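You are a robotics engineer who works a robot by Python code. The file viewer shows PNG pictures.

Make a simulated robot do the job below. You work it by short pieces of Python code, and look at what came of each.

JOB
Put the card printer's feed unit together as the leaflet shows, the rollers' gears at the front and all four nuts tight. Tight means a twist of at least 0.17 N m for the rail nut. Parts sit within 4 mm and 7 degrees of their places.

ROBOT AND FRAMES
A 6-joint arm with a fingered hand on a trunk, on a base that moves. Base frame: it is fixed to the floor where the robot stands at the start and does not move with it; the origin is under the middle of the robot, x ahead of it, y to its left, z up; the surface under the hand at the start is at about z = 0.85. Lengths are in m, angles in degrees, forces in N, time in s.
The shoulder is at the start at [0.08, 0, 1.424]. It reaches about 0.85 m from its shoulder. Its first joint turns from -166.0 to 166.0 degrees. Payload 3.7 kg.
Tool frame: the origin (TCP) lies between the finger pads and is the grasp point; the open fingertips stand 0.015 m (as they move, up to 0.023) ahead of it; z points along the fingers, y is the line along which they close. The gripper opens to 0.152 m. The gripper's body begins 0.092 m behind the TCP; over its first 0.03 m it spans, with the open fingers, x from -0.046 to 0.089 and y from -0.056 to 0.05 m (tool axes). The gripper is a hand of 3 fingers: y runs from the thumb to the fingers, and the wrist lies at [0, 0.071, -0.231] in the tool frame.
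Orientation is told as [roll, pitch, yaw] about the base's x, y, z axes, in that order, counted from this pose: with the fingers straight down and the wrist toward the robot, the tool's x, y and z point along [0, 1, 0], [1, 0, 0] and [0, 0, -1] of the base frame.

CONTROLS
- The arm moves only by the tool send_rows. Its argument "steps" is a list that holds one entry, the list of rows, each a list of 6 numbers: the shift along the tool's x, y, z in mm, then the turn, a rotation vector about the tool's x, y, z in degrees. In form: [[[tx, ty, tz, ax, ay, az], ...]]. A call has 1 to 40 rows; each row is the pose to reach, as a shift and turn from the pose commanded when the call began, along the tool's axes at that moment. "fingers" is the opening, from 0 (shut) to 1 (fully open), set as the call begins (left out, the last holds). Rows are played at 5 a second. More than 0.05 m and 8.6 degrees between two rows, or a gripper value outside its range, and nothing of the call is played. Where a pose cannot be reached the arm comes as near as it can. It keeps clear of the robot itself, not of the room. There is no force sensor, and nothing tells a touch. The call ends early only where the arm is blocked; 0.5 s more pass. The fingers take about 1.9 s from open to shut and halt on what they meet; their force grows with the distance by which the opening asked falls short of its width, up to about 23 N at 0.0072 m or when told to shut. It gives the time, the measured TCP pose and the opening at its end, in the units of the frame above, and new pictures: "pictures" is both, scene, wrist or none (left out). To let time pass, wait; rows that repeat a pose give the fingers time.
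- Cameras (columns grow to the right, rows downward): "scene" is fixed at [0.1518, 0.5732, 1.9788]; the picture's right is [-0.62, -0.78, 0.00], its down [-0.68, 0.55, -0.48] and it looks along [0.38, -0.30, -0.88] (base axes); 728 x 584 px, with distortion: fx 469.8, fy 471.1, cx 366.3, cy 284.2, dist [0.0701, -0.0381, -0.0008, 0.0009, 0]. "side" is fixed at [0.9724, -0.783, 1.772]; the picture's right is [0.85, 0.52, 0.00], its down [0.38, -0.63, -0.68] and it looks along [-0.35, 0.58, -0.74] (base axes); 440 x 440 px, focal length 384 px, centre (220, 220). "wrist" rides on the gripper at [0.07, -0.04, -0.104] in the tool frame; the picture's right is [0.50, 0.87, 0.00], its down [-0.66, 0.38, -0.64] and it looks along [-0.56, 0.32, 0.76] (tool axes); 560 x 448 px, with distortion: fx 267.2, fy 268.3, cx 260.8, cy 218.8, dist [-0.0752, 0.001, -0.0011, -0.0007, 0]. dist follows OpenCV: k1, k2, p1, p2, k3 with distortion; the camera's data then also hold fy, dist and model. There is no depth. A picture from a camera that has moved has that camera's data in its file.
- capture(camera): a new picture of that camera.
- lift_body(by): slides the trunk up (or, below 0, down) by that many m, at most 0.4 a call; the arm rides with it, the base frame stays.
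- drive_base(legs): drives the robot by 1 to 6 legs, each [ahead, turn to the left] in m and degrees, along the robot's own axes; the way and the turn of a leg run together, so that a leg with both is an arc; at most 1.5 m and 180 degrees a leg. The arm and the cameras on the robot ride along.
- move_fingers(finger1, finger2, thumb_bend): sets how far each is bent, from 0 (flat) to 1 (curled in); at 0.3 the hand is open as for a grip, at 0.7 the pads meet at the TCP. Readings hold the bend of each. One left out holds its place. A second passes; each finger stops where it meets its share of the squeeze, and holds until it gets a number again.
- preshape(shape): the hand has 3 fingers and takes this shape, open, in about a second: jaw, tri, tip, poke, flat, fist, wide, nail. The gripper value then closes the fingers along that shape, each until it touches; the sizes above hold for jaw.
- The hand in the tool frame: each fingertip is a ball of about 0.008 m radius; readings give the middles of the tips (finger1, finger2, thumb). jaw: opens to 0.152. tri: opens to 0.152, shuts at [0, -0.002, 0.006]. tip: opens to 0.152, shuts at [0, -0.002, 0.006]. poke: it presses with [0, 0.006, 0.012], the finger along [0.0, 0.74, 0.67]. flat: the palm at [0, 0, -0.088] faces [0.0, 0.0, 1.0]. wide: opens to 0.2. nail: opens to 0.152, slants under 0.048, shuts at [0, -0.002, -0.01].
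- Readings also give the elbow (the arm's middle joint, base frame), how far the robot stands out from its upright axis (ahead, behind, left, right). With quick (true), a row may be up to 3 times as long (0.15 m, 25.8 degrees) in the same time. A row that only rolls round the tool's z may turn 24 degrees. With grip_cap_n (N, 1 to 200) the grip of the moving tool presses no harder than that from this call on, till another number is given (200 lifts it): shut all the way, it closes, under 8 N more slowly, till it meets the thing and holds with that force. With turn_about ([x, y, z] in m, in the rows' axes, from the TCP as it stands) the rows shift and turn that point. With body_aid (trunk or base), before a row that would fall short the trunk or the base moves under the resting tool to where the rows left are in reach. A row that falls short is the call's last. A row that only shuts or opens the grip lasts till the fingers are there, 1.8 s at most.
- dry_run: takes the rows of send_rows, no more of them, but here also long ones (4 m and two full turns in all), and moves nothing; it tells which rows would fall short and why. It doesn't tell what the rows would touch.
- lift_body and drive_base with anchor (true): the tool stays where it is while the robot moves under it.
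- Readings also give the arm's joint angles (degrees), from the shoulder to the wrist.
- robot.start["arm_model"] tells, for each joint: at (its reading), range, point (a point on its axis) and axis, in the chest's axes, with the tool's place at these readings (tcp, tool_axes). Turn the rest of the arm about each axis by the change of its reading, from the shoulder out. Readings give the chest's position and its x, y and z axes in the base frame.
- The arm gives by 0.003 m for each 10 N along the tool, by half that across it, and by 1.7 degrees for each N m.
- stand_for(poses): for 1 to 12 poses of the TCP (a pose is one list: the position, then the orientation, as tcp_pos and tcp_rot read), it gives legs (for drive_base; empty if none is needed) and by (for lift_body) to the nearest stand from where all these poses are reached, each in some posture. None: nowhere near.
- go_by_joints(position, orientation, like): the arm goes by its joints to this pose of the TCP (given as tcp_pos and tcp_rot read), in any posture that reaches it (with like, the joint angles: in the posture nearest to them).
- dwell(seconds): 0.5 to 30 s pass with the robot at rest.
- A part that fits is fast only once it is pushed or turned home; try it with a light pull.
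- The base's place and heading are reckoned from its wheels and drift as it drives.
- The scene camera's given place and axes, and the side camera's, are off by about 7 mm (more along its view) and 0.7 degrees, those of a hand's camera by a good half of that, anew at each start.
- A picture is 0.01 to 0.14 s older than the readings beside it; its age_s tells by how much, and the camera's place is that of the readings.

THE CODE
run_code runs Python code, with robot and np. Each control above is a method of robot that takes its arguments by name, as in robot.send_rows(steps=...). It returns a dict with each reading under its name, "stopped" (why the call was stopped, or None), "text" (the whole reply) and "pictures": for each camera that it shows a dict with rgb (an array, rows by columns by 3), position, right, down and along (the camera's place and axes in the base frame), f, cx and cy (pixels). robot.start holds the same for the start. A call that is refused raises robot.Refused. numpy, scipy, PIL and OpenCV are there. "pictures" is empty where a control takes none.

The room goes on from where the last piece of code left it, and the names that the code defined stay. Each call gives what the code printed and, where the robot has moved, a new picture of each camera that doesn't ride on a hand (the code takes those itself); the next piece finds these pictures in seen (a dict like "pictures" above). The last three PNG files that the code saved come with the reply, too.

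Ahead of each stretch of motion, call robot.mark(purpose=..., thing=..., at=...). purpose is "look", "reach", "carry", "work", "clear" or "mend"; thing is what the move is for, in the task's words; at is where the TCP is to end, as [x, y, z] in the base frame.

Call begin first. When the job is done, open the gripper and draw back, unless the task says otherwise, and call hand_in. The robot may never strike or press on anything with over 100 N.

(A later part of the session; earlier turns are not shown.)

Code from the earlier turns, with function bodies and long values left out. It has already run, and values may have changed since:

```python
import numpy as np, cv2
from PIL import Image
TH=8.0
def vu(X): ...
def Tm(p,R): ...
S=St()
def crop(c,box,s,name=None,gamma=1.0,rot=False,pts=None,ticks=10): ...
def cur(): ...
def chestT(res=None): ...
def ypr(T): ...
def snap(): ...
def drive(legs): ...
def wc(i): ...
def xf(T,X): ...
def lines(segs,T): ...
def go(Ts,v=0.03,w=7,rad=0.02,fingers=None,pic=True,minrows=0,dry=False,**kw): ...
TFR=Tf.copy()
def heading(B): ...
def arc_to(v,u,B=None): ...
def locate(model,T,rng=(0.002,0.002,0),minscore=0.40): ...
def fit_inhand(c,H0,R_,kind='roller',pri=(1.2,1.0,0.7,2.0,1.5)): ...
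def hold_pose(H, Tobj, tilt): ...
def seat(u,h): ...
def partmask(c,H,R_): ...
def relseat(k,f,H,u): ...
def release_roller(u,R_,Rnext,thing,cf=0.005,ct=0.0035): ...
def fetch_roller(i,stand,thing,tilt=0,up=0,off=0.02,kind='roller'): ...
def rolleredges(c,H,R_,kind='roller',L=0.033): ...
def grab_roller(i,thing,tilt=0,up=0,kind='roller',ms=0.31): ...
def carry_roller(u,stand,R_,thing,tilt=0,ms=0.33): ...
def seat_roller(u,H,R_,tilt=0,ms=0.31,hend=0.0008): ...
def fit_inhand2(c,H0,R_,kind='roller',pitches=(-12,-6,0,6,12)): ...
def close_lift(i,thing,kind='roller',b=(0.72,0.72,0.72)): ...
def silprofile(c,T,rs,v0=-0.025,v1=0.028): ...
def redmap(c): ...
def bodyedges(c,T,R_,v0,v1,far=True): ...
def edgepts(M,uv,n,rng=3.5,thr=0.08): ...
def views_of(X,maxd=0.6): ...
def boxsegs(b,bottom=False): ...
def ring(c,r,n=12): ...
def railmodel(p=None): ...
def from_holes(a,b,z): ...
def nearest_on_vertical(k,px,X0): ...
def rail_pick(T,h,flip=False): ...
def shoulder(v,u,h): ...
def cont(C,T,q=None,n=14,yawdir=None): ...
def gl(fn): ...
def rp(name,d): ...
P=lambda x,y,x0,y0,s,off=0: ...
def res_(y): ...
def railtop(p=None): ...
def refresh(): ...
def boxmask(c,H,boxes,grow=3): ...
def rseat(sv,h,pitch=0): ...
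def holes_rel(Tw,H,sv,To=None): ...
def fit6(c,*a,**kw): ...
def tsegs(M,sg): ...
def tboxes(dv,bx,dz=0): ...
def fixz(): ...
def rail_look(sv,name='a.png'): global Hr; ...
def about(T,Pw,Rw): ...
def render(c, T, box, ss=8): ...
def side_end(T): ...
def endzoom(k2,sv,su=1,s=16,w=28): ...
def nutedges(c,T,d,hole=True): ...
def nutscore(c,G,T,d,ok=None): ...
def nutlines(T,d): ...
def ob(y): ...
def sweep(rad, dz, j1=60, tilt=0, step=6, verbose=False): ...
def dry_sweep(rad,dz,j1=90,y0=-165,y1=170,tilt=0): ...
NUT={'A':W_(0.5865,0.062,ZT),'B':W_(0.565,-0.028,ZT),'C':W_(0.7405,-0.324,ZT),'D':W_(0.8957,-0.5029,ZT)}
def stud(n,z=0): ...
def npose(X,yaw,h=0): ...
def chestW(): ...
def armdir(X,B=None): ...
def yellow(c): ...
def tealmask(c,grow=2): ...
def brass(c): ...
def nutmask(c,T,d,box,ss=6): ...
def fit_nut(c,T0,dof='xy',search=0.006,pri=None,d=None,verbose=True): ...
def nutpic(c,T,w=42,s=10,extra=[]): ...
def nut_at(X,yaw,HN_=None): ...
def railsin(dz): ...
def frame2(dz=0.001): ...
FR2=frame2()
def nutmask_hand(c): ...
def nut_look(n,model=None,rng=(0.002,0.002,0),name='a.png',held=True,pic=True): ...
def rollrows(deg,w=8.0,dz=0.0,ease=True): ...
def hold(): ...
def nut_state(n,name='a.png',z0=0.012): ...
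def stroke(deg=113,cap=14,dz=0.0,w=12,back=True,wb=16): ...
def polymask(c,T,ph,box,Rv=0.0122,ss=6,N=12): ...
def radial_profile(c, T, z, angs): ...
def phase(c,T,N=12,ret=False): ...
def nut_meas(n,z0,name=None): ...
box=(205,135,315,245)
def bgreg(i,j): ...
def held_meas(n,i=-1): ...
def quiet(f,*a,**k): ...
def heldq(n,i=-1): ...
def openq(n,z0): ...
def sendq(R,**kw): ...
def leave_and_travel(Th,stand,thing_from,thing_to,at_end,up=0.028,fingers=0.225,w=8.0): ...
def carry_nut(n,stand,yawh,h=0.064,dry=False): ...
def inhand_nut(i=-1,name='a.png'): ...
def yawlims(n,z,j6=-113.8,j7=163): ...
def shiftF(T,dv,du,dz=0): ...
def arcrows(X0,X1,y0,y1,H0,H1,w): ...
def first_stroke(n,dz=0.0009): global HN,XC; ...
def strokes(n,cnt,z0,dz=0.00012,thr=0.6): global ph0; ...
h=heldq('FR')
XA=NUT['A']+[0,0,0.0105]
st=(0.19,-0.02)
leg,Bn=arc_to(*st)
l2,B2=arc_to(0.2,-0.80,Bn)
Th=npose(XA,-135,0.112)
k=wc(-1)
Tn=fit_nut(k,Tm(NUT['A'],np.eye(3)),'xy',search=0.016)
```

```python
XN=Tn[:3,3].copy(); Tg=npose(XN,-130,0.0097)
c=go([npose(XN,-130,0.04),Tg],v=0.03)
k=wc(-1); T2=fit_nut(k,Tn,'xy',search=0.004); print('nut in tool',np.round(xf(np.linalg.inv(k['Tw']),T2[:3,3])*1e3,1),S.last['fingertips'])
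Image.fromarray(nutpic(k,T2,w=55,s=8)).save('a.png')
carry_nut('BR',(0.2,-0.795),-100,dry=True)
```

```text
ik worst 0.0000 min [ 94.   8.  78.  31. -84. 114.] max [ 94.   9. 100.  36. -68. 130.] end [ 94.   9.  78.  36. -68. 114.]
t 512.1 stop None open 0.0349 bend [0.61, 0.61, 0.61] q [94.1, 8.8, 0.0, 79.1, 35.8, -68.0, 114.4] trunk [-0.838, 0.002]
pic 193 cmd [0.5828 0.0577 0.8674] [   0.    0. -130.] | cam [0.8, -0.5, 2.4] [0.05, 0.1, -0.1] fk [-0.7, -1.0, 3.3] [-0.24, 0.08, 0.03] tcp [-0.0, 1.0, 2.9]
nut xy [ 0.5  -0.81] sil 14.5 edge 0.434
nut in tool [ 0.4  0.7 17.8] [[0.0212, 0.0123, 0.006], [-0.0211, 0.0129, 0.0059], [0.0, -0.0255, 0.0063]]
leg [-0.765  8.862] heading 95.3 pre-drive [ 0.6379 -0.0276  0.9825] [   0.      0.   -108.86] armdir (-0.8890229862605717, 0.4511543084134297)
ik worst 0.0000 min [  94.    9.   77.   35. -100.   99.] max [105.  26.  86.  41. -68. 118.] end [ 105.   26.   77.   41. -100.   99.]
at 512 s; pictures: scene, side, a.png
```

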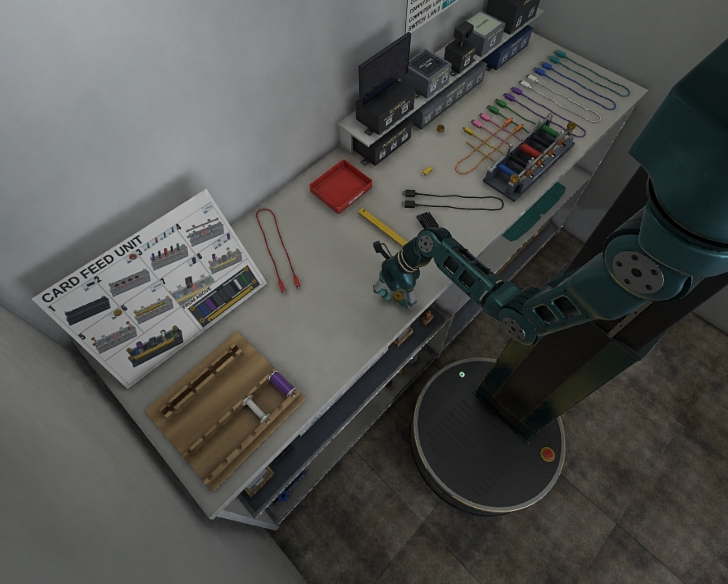

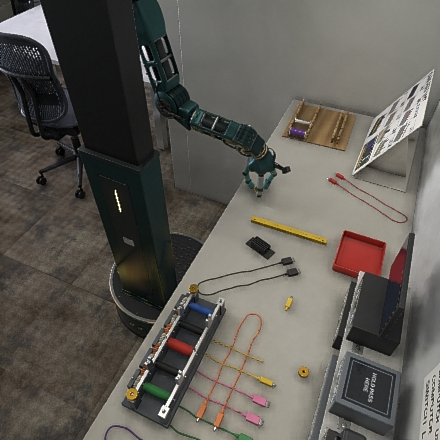

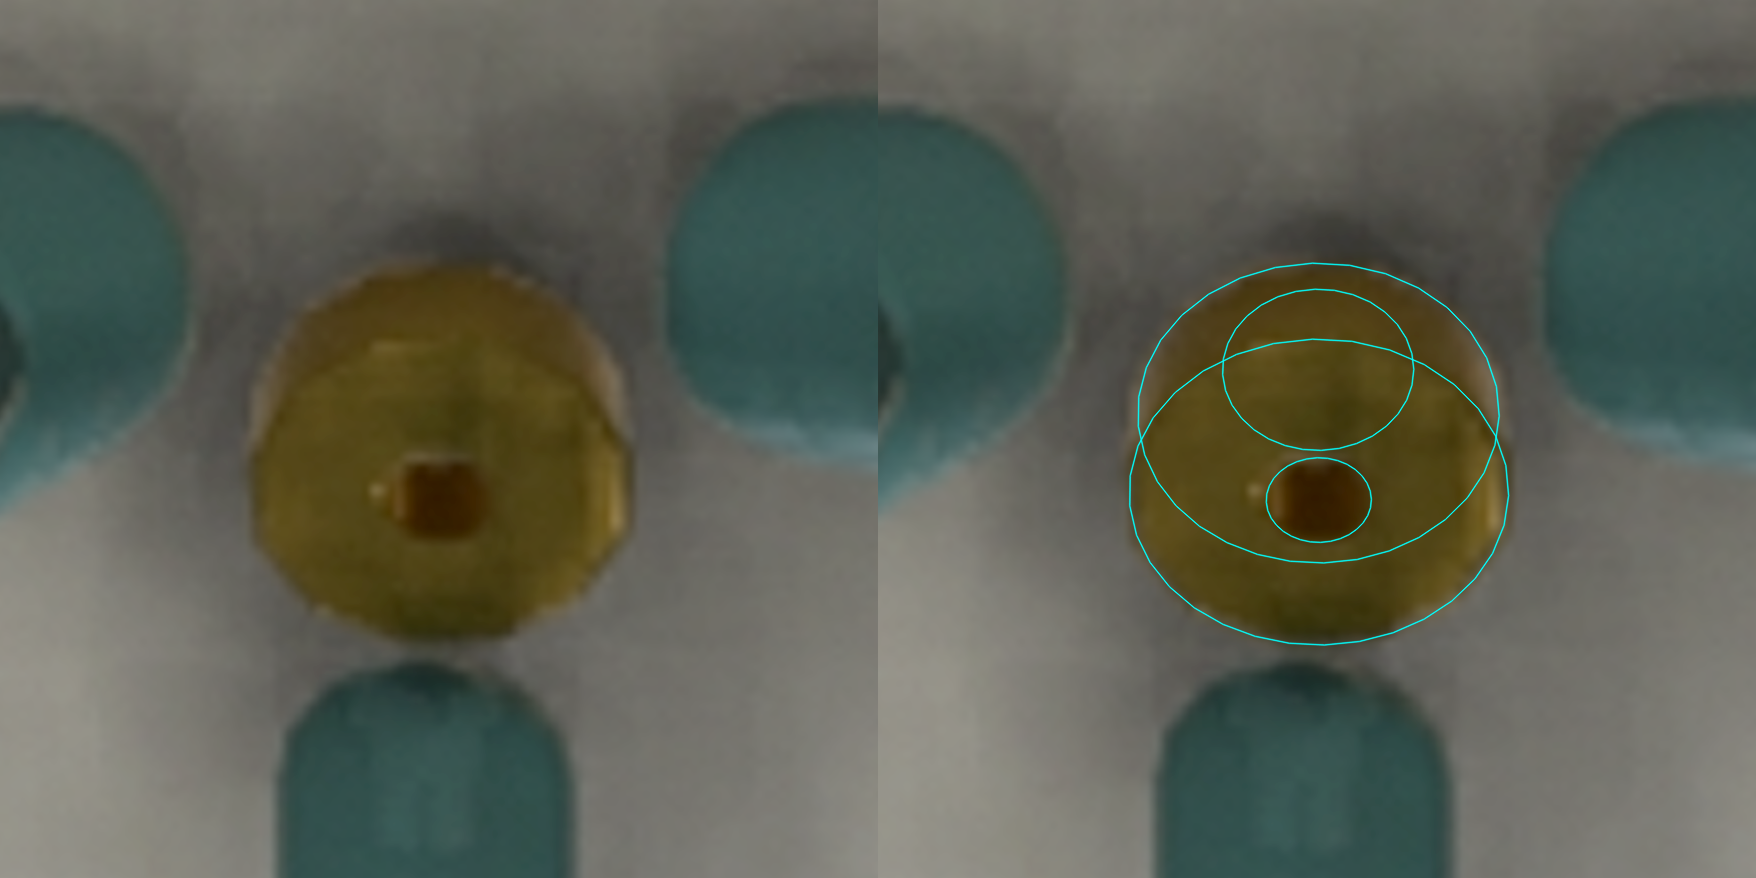

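```python
leg=carry_nut('BR',(0.2,-0.795),-100)
Hn=inhand_nut(); print(S.last['fingertips'])
assert 0.016<S.last['opening']<0.023 and abs(Hn[2,3]-0.0165)<0.002
drive([leg]); c=snap(); nutmask_hand(c)
k,f=locate(FR2,TFR,(0.014,0.014,1.0))
Hn=inhand_nut(-1,'b.png')
crop(k,(0,0,560,448),2.5,'a.png',1.5,pts=lines(FR2[0],f.T)); print(vu(cur()[:3,3]),ypr(cur()),armdir(stud('BR')))
```

```text
leg [-0.765  8.862] heading 95.3 pre-drive [ 0.6379 -0.0276  0.9825] [   0.      0.   -108.86] armdir (-0.8890229862605717, 0.4511543084134297)
ik worst 0.0000 min [  94.    9.   77.   35. -100.   99.] max [105.  26.  86.  41. -68. 118.] end [ 105.   26.   77.   41. -100.   99.]
t 515.2 stop None open 0.0213 bend [0.65, 0.65, 0.64] q [105.3, 26.5, 0.0, 77.2, 40.9, -100.4, 98.7] trunk [-0.838, 0.002]
pic 194 cmd [ 0.6379 -0.0276  0.9825] [   0.      0.   -108.86] | cam [0.8, 0.0, 1.7] [-0.0, -0.05, 0.11] fk [-0.2, -1.2, 2.9] [-0.2, -0.04, 0.16] tcp [0.3, 0.2, 2.1]
nut xyzab [-0.02  0.34 -0.56  0.08  0.36] sil 7.9 edge 0.595
in hand [-0.18 -0.85 16.85] axis [0.4 0.1]
[[0.0149, 0.0088, 0.0054], [-0.0159, 0.0093, 0.0062], [0.0006, -0.0169, 0.0052]]
t 519.8 stop None open 0.0205 bend [0.65, 0.65, 0.64] q [105.3, 26.4, 0.0, 77.3, 40.9, -100.3, 98.7] trunk [-0.838, 0.002]
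base [ 0.1976 -0.7985  0.    ] 95.46 [0.3133, -0.7139, 105.1]
pic 195 cmd [ 0.6412 -0.7252  0.9825] [  0.     0.   -99.85] | cam [0.1, -0.5, 0.0] [-0.1, -0.07, 0.19] fk [-0.1, -1.1, 2.6] [-0.28, -0.04, 0.09] tcp [-0.2, -0.7, 2.7]
fit 0.549 median 0.26 dv,du mm [-3.9 -8.6] yaw -0.02 dz [1.4] n [495]
base [ 0.2017 -0.7902  0.    ] 95.48 object seen higher by mm 1.4
sync shift mm [ 0.  -0.5 -0.5] [-0.19 -0.05  0.14]
nut xyzab [ 0.25  0.74 -0.35  1.05 -2.76] sil 319.6 edge 0.542
in hand [ 0.61 -1.41 16.64] axis [-2.8  1. ]
[ 0.6458 -0.7165  0.982 ] [  0.17   0.1  -99.68] (-1.503414202716879, 0.44975482209755135)
at 520 s; pictures: scene, side, b.png, a.png
```

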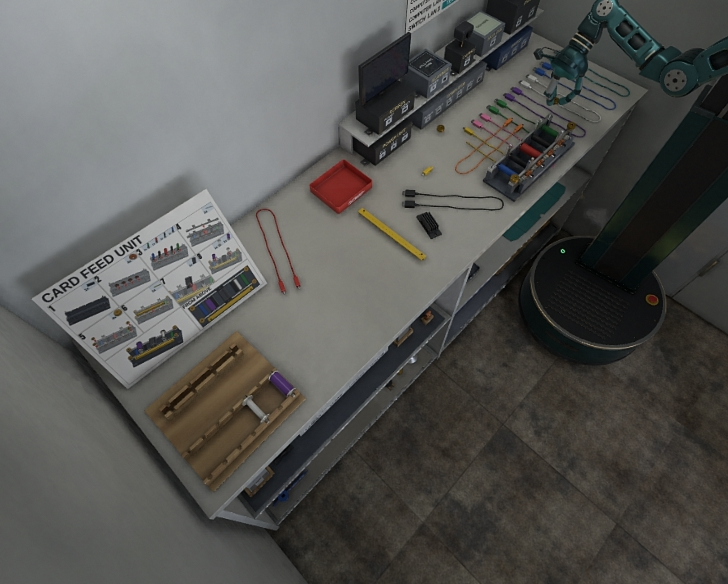

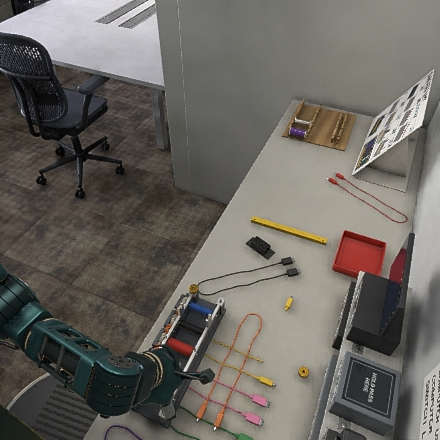

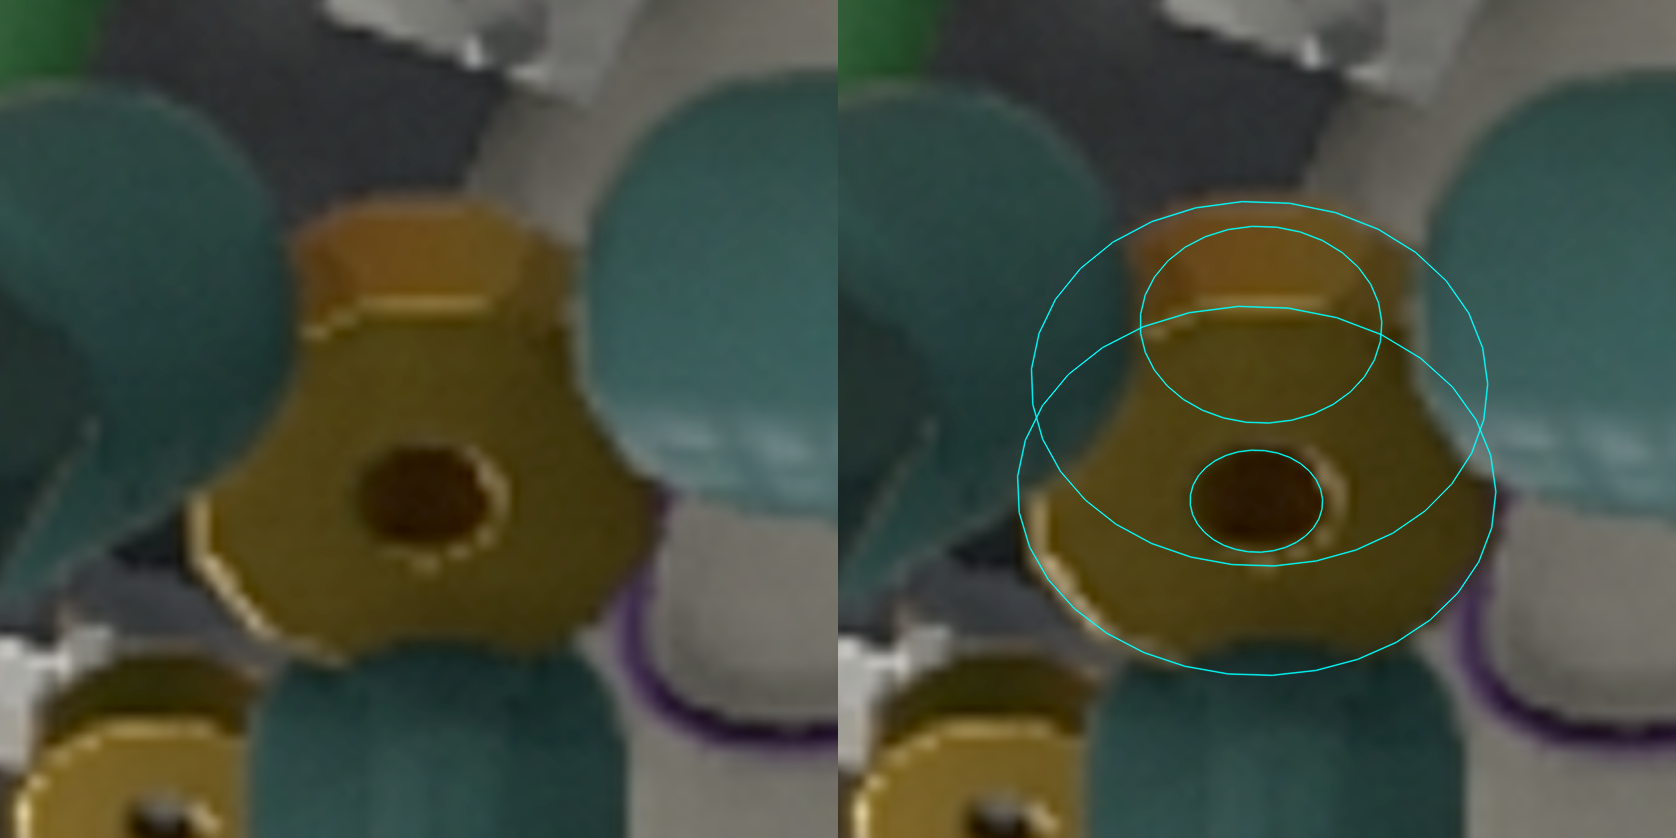

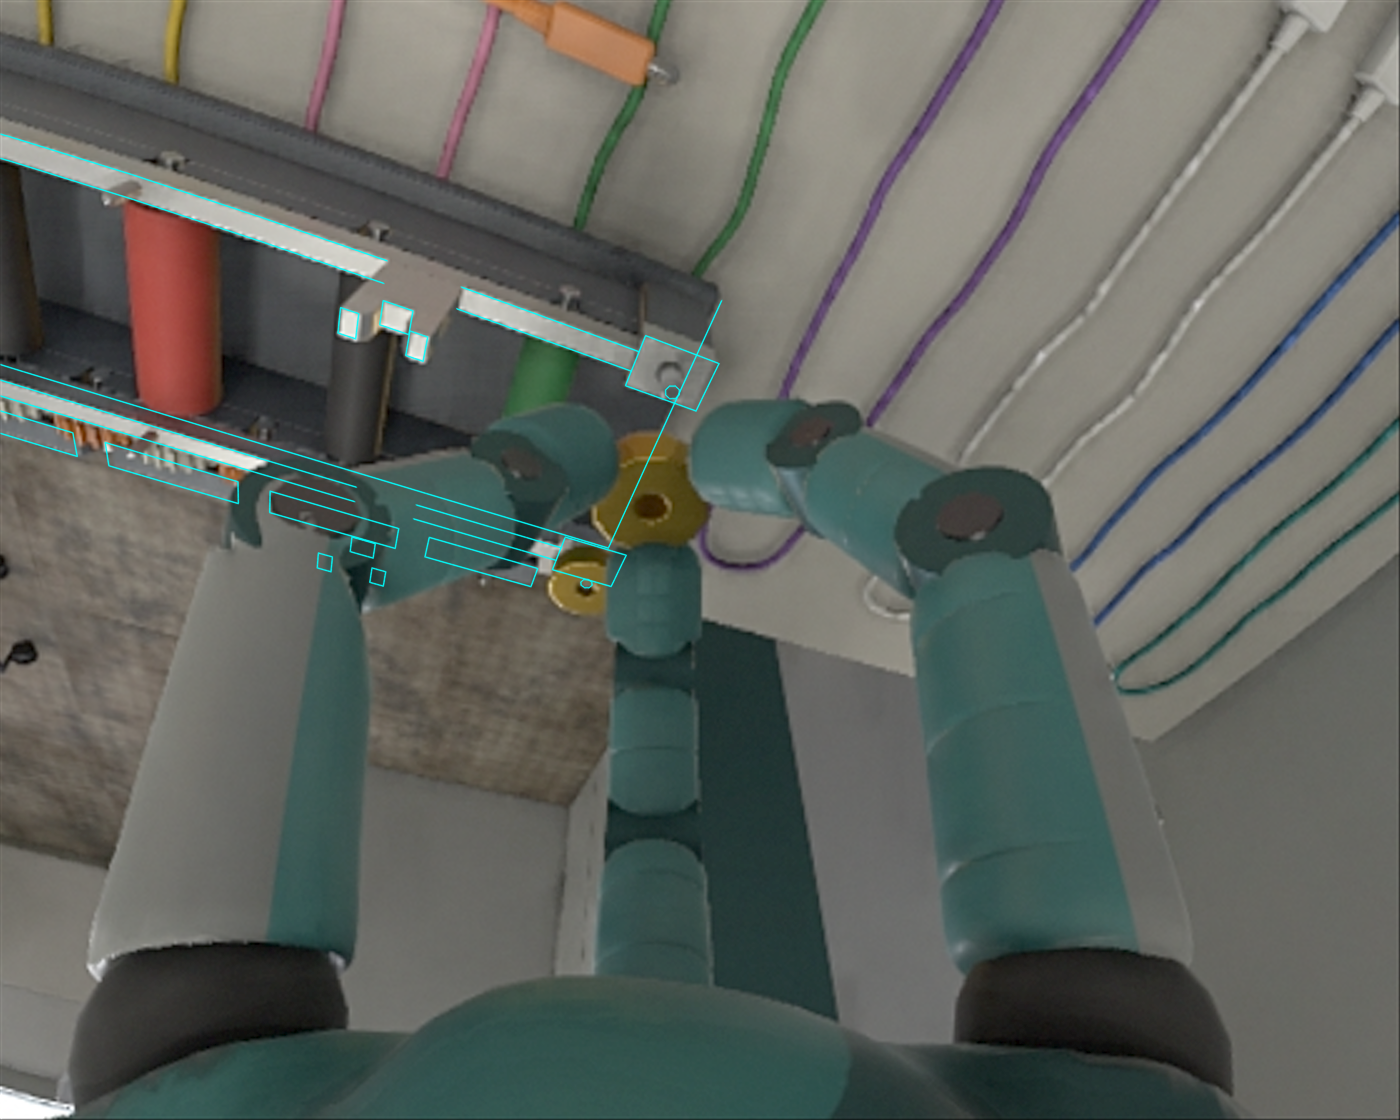

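```python
HN=np.array([-0.0001,-0.0009,0.0168])
for z in (0.026,0.012,0.009): print(z,yawlims('BR',z))
YW=yawlims('BR',0.026,-113)[0]
Tg=nut_at(stud('BR',0.0255),YW)
c=go([Tg],v=0.02,w=7)
k,f,e=nut_look('BR')
```

```text
0.026 [-49.5, -167.5]
0.012 [-19.5, -168.5]
0.009 [-24.5, -168.5]
ik worst 0.0000 min [ 103.   27.   47.   30. -113.   50.] max [ 105.   38.   75.   41. -101.   95.] end [ 103.   38.   47.   30. -113.   50.]
t 521.8 stop None open 0.0206 bend [0.66, 0.65, 0.64] q [103.5, 37.9, 0.0, 48.5, 30.1, -113.4, 51.1] trunk [-0.838, 0.002]
pic 196 cmd [ 0.6443 -0.723   0.9445] [  0.    0.  -53.5] | cam [0.4, 0.6, 1.0] [-0.12, 0.09, -0.24] fk [0.2, -0.2, 3.3] [-0.21, 0.03, -0.22] tcp [0.9, 0.4, 2.6]
fit 0.628 median 0.323 dv,du mm [-0.5 -0.7] yaw -0.05 dz [0.8] n [320]
grip axis rel stud [ 0.4  1.  26.2]
at 522 s; pictures: scene, side, a.png
```

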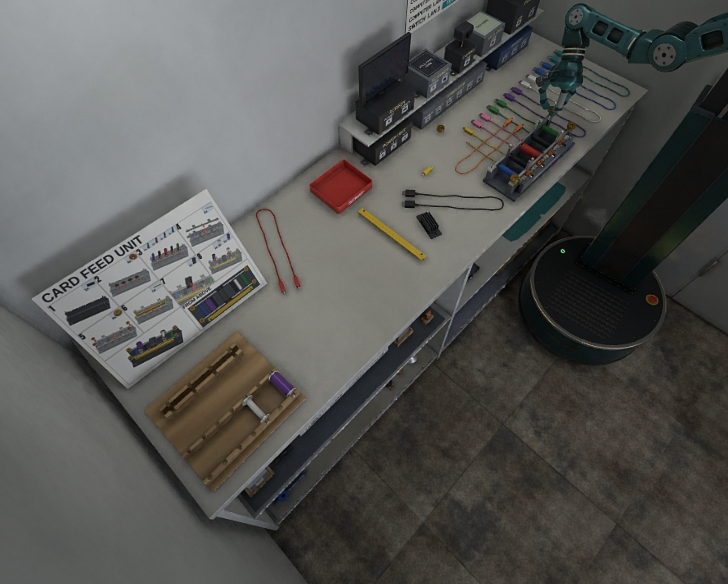

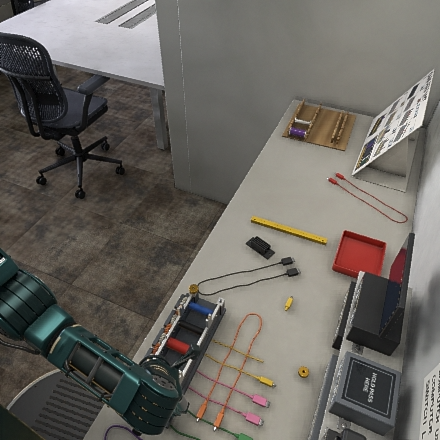

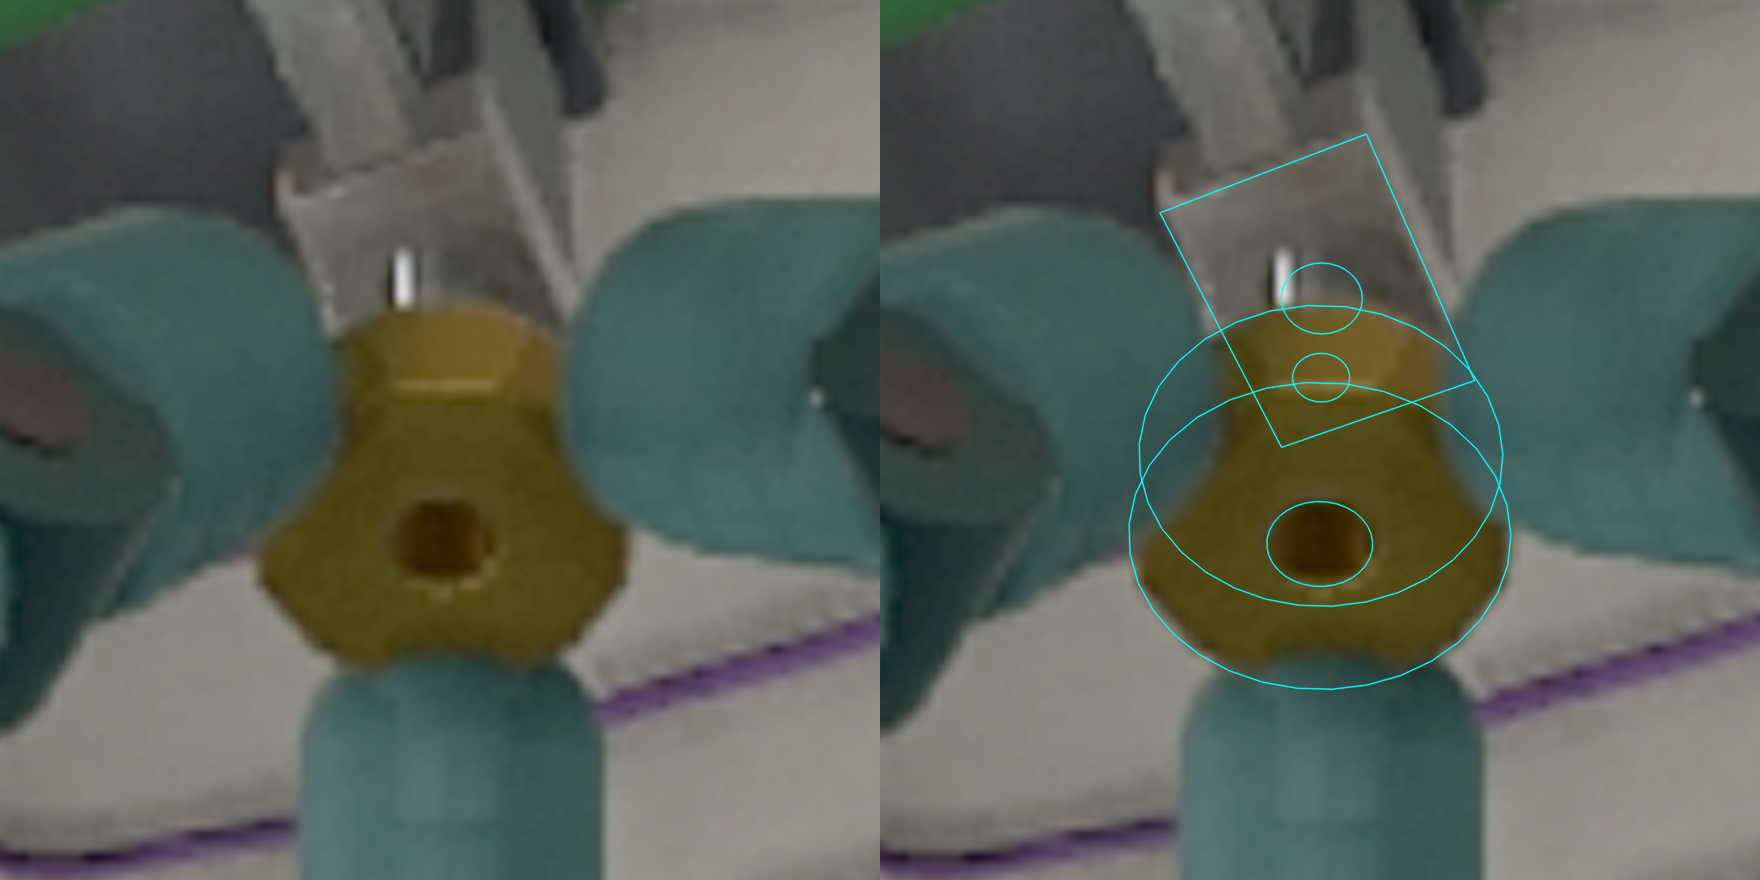

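```python
T1=shiftF(cur(),-0.0003,-0.0009,-0.0025); T2=shiftF(cur(),-0.0003,-0.0009,-0.0095)
c=go([T1,T2],v=0.003,rad=0.001)
k,f,e=nut_look('BR'); print(S.last['fingertips'])
for y in range(-60,-19,5): print(y,cont(chestT(),nut_at(stud('BR',0.0105),y)),cont(chestT(),nut_at(stud('BR',0.0085),y)))
```

```text
ik worst 0.0000 min [ 104.   38.   43.   29. -112.   49.] max [ 104.   39.   47.   30. -110.   50.] end [ 104.   39.   43.   29. -110.   49.]
t 523.3 stop None open 0.0206 bend [0.65, 0.65, 0.64] q [103.7, 38.2, 0.0, 45.6, 29.6, -111.1, 49.7] trunk [-0.838, 0.002]
pic 197 cmd [ 0.644  -0.7239  0.935 ] [  0.    0.  -53.5] | cam [0.1, 2.0, 1.1] [-0.12, 0.18, -0.46] fk [-0.2, 0.6, 2.3] [-0.25, 0.02, -0.45] tcp [-0.3, 1.8, 2.4]
fit 0.623 median 0.322 dv,du mm [-0.7 -1.3] yaw -0.17 dz [0.7] n [279]
grip axis rel stud [-0.3  0.4 16.4]
[[0.0149, 0.0088, 0.0054], [-0.0159, 0.0093, 0.0062], [0.0006, -0.0169, 0.0052]]
-60 ([104, 38, 45, 32, -107, 54], 0.0) ([104, 38, 44, 32, -107, 54], 0.0)
-55 ([104, 39, 42, 30, -108, 49], 0.0) ([104, 39, 41, 30, -108, 49], 0.0)
-50 ([103, 41, 39, 27, -109, 45], 0.0) ([103, 41, 38, 27, -109, 44], 0.0)
-45 ([103, 42, 36, 25, -110, 40], 0.0) ([103, 43, 35, 25, -109, 39], 0.0)
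-40 ([102, 44, 32, 22, -110, 35], 0.0) ([102, 44, 31, 22, -109, 34], 0.0)
-35 ([101, 46, 29, 19, -110, 30], 0.0) ([101, 46, 27, 19, -109, 29], 0.0)
-30 ([101, 47, 25, 16, -109, 25], 0.0) ([101, 48, 23, 16, -108, 24], 0.0)
-25 ([100, 50, 20, 14, -107, 20], 0.0) ([100, 52, 13, 13, -104, 19], 0.0001)
-20 ([99, 53, 13, 11, -104, 15], 0.0006) ([99, 55, 8, 10, -102, 15], 0.0018)
at 523 s; pictures: scene, side, a.png
```

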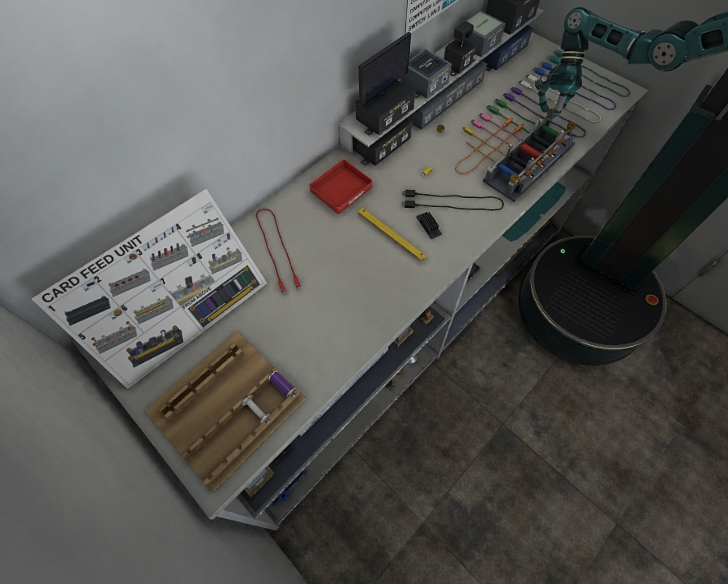

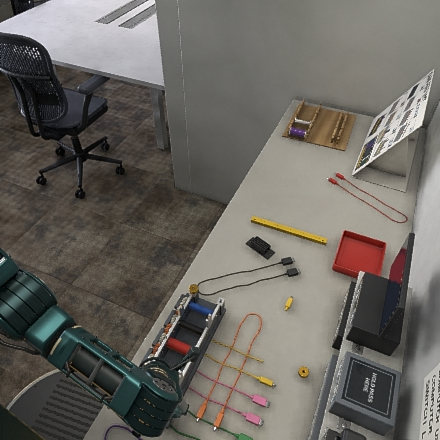

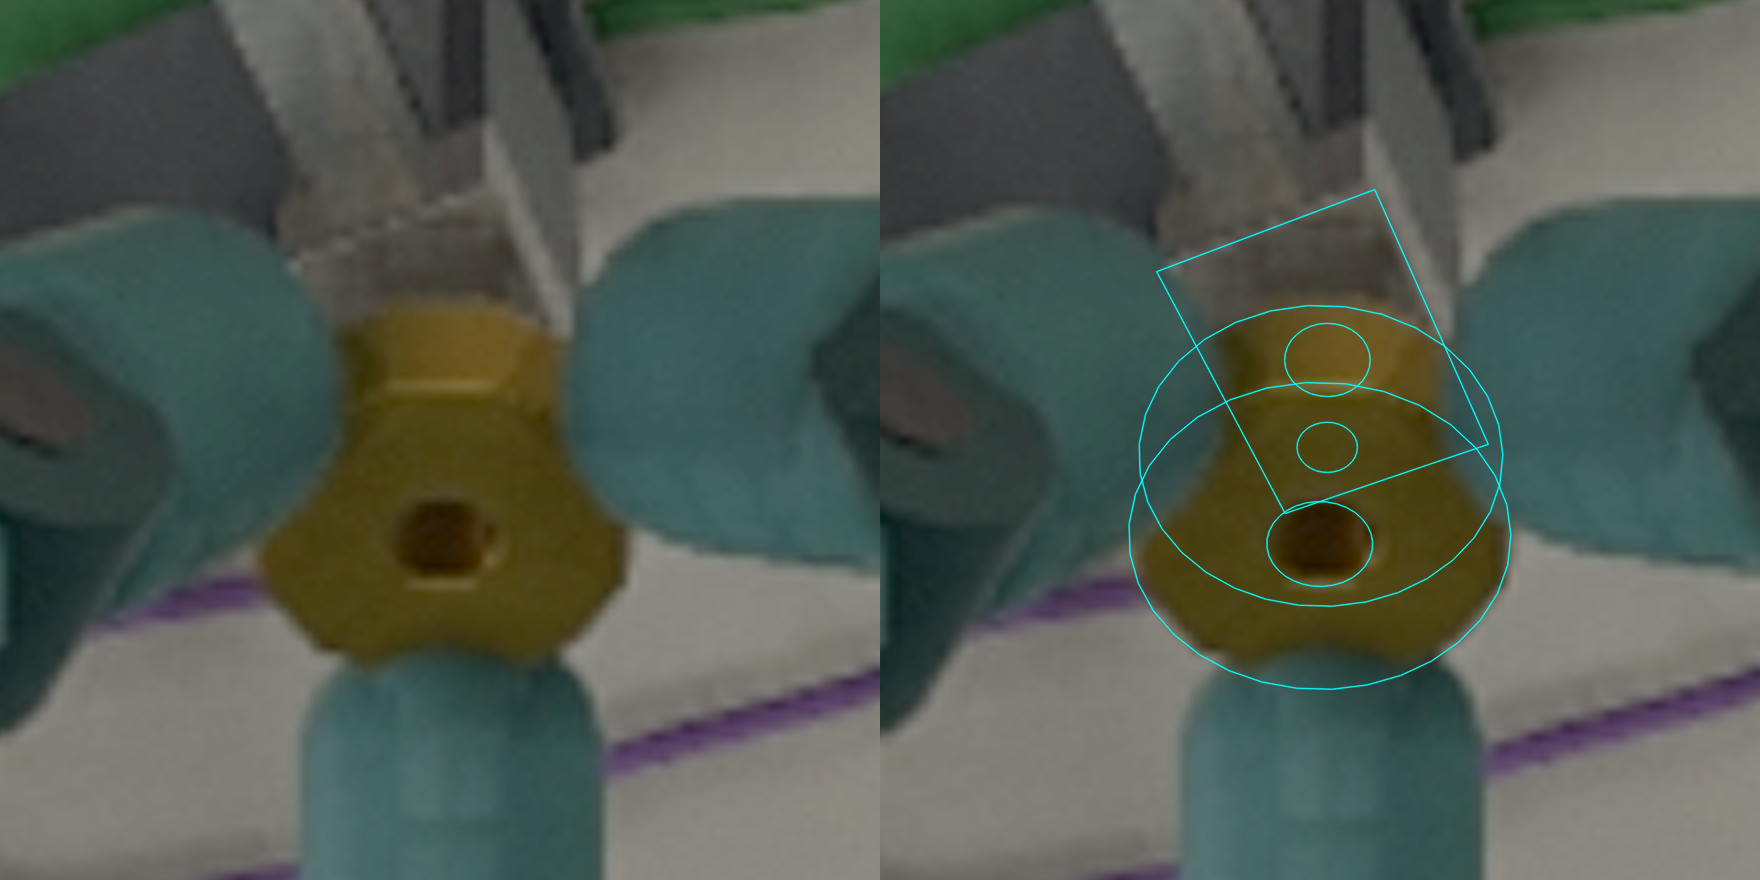

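```python
XC=xf(cur(),HN); XC[2]-=0.0048
Y0,Y1=-35.0,-167.0
c=go([nut_at(XC,Y0)],v=0.002,w=6)
k,f,e=nut_look('BR',name='b.png'); assert e[2]<0.0142
o=first_stroke('BR',0.0006); ph0=o['ph']
h=strokes('BR',2,0.0118,dz=0.00015)
```

```text
ik worst 0.0000 min [ 102.   40.   30.   19. -111.   30.] max [ 103.   45.   42.   28. -110.   46.] end [ 102.   45.   30.   19. -110.   30.]
t 524.8 stop None open 0.021 bend [0.66, 0.65, 0.64] q [101.6, 44.5, 0.0, 32.2, 19.9, -111.8, 30.7] trunk [-0.838, 0.002]
pic 198 cmd [ 0.6442 -0.7236  0.9302] [  0.   0. -35.] | cam [0.5, 1.9, 2.7] [0.05, -0.08, -0.33] fk [0.4, 0.1, 3.9] [0.03, -0.21, -0.3] tcp [0.6, 1.4, 3.5]
fit 0.591 median 0.261 dv,du mm [-0.7 -1.8] yaw 0.05 dz [0.5] n [279]
grip axis rel stud [-0.4  1.2 13. ]
held {'pic': 199, 'z': np.float64(12.96), 'lagp': 0.15, 'lagr': -0.02, 'az': [0.4, -0.3, -1.0], 'ph': 28.7, 'j7': 160.1}
   open {'pic': 200, 'z': np.float64(10.97), 'ph': 29.2, 'grip': [1.4, -0.3, 11.3]}
held {'pic': 201, 'z': np.float64(13.44), 'lagp': -0.15, 'lagr': -0.24, 'az': [-0.3, 3.1, -3.1], 'ph': 16.7, 'j7': 160.4}
   open {'pic': 202, 'z': np.float64(10.25), 'ph': 23.0, 'grip': [0.5, 0.0, 11.1]} dph 23.8 expected 18.0
held {'pic': 203, 'z': np.float64(13.72), 'lagp': -0.17, 'lagr': -0.31, 'az': [-1.8, -0.7, 1.0], 'ph': 19.3, 'j7': 160.6}
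   open {'pic': 204, 'z': np.float64(9.94), 'ph': 6.6, 'grip': [0.2, -0.1, 11.0]} dph 13.6 expected 18.0
at 546 s; pictures: scene, side, b.png, a.png
```

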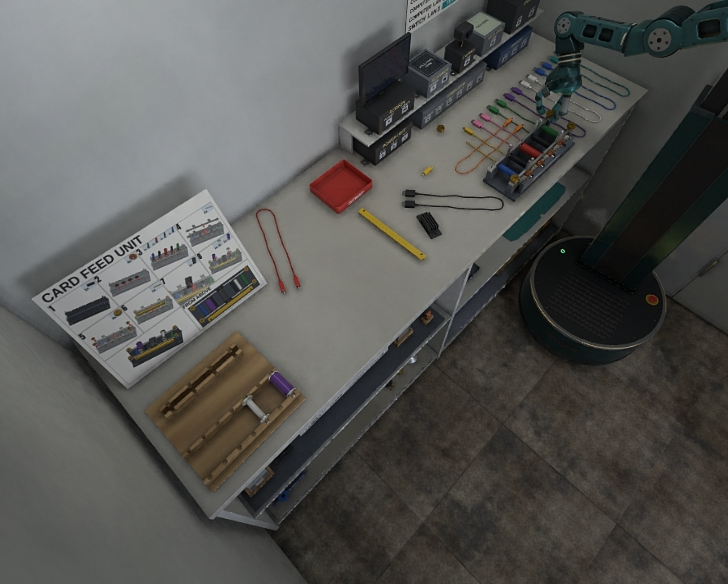

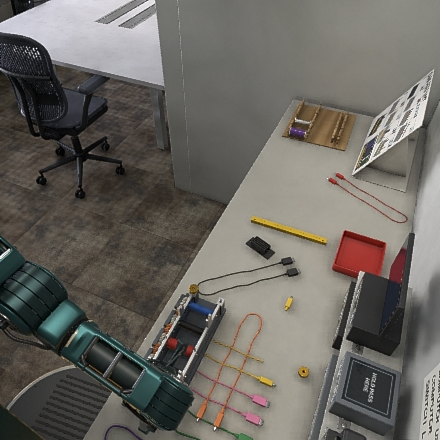

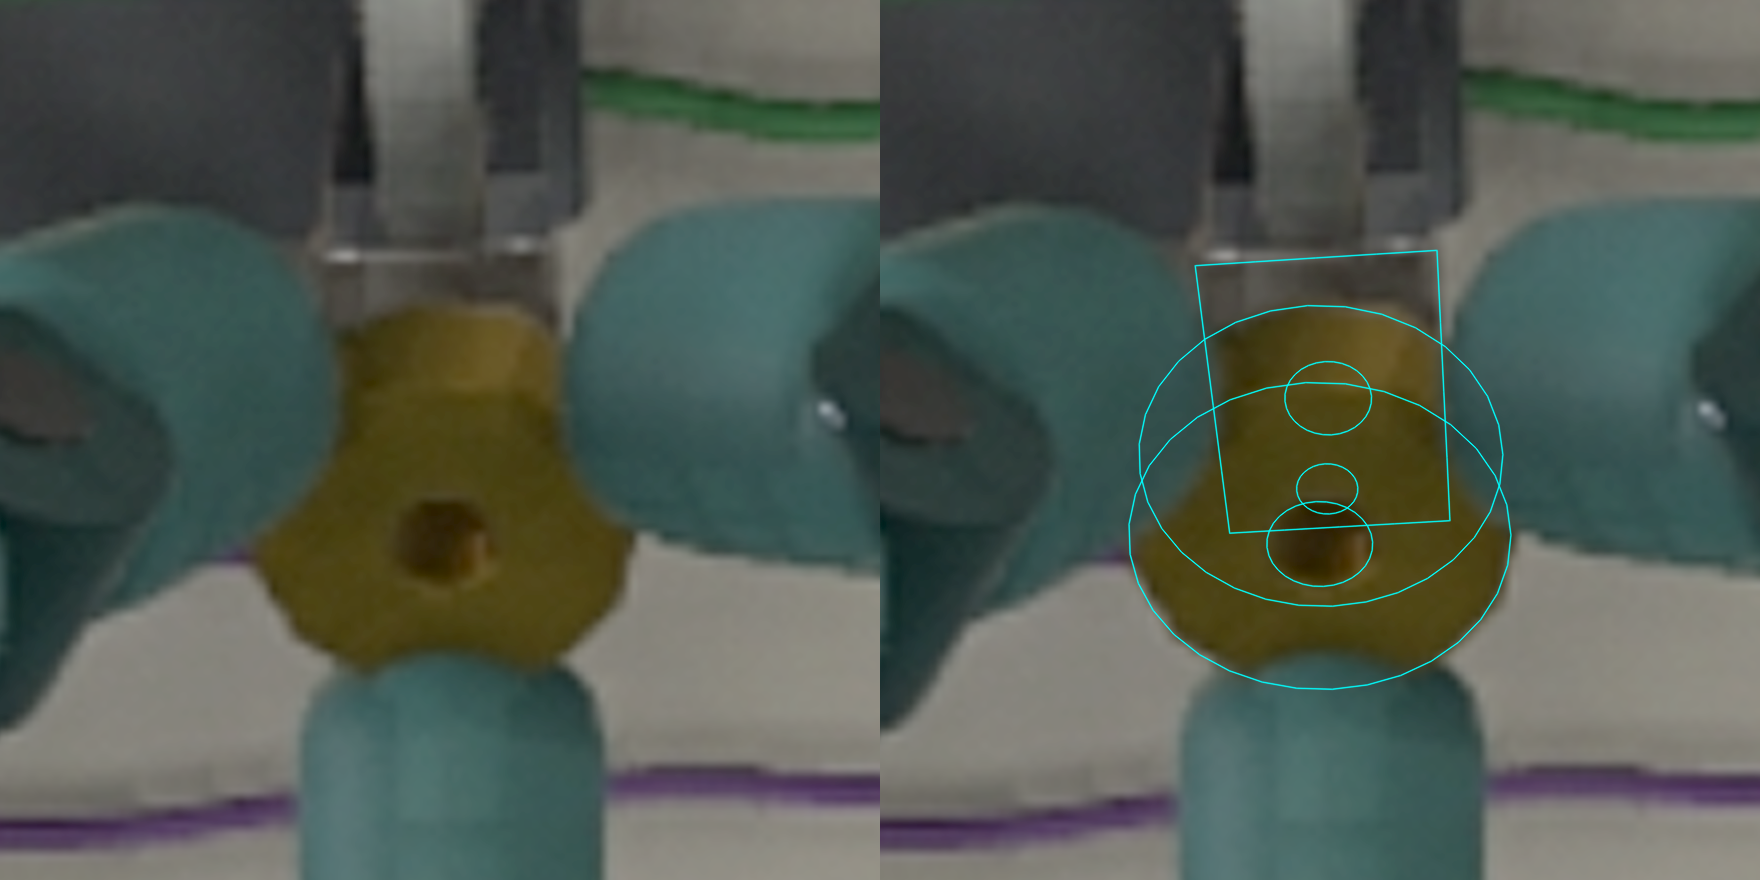

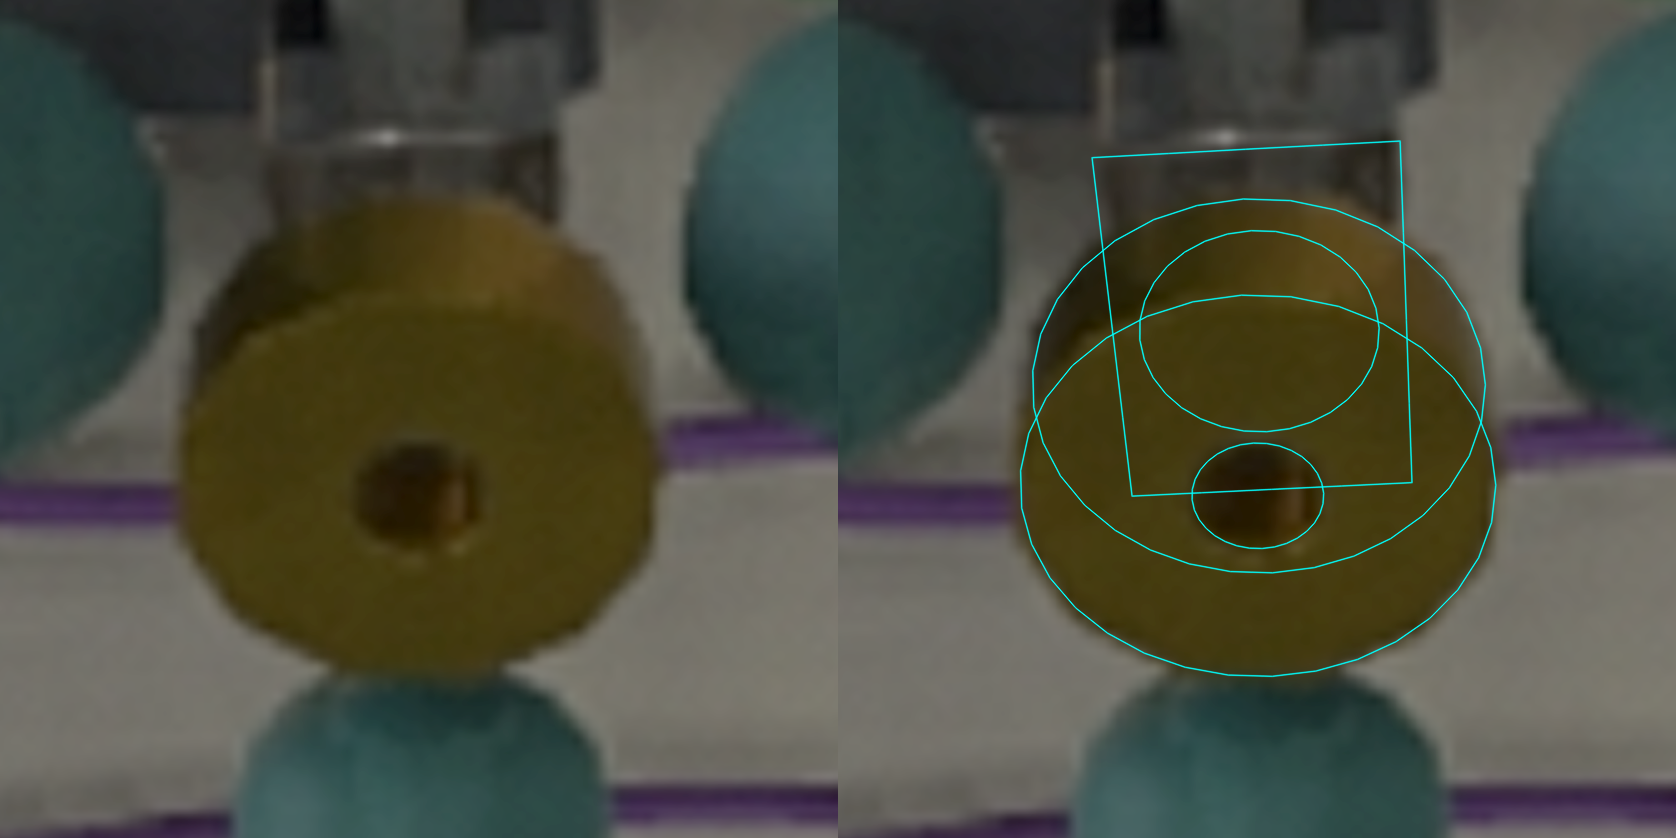

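```python
h=strokes('BR',7,0.0096,dz=0.00014,thr=0.5)
Image.fromarray(np.hstack([crop(S.W[203],box,8,None,1.5),crop(S.W[-1],box,8,None,1.5)])).save('b.png')
```

```text
held {'pic': 205, 'z': np.float64(15.76), 'lagp': 0.08, 'lagr': -0.22, 'az': [-3.8, 1.2, 2.1], 'ph': 19.9, 'j7': 160.5}
   open {'pic': 206, 'z': np.float64(9.89), 'ph': 25.3, 'grip': [-0.2, 0.3, 10.8]} dph 18.7 expected 18.0
held {'pic': 207, 'z': np.float64(16.05), 'lagp': 0.26, 'lagr': 0.13, 'az': [2.6, -0.4, 0.6], 'ph': 17.3, 'j7': 159.9}
   open {'pic': 208, 'z': np.float64(9.74), 'ph': 11.4, 'grip': [0.3, -0.0, 10.9]} dph 16.1 expected 18.0
held {'pic': 209, 'z': np.float64(13.43), 'lagp': -0.1, 'lagr': -0.13, 'az': [0.5, -0.7, -1.8], 'ph': 11.4, 'j7': 160.6}
   open {'pic': 210, 'z': np.float64(9.3), 'ph': 29.7, 'grip': [0.0, -0.8, 10.5]} dph 18.3 expected 18.0
held {'pic': 211, 'z': np.float64(12.48), 'lagp': -0.15, 'lagr': -0.25, 'az': [-0.4, -1.8, 0.3], 'ph': 13.8, 'j7': 160.6}
   open {'pic': 212, 'z': np.float64(8.93), 'ph': 20.7, 'grip': [-0.8, -0.4, 10.5]} dph 21.0 expected 18.0
held {'pic': 213, 'z': np.float64(14.14), 'lagp': -0.11, 'lagr': -0.49, 'az': [0.9, 1.4, -1.4], 'ph': 21.6, 'j7': 160.9}
   open {'pic': 214, 'z': np.float64(8.66), 'ph': 9.7, 'grip': [0.5, 0.3, 10.6]} dph 19.0 expected 18.0
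held {'pic': 215, 'z': np.float64(11.65), 'lagp': 0.41, 'lagr': 0.37, 'az': [0.2, 1.9, -1.0], 'ph': 9.3, 'j7': 159.6}
   open {'pic': 216, 'z': np.float64(8.14), 'ph': 14.0, 'grip': [0.1, 0.1, 10.4]} dph 4.3 expected 18.0
held {'pic': 217, 'z': np.float64(15.48), 'lagp': 0.56, 'lagr': 0.57, 'az': [2.6, -2.3, 1.5], 'ph': 23.3, 'j7': 159.8}
-> resists
at 585 s; pictures: scene, side, a.png, b.png
```

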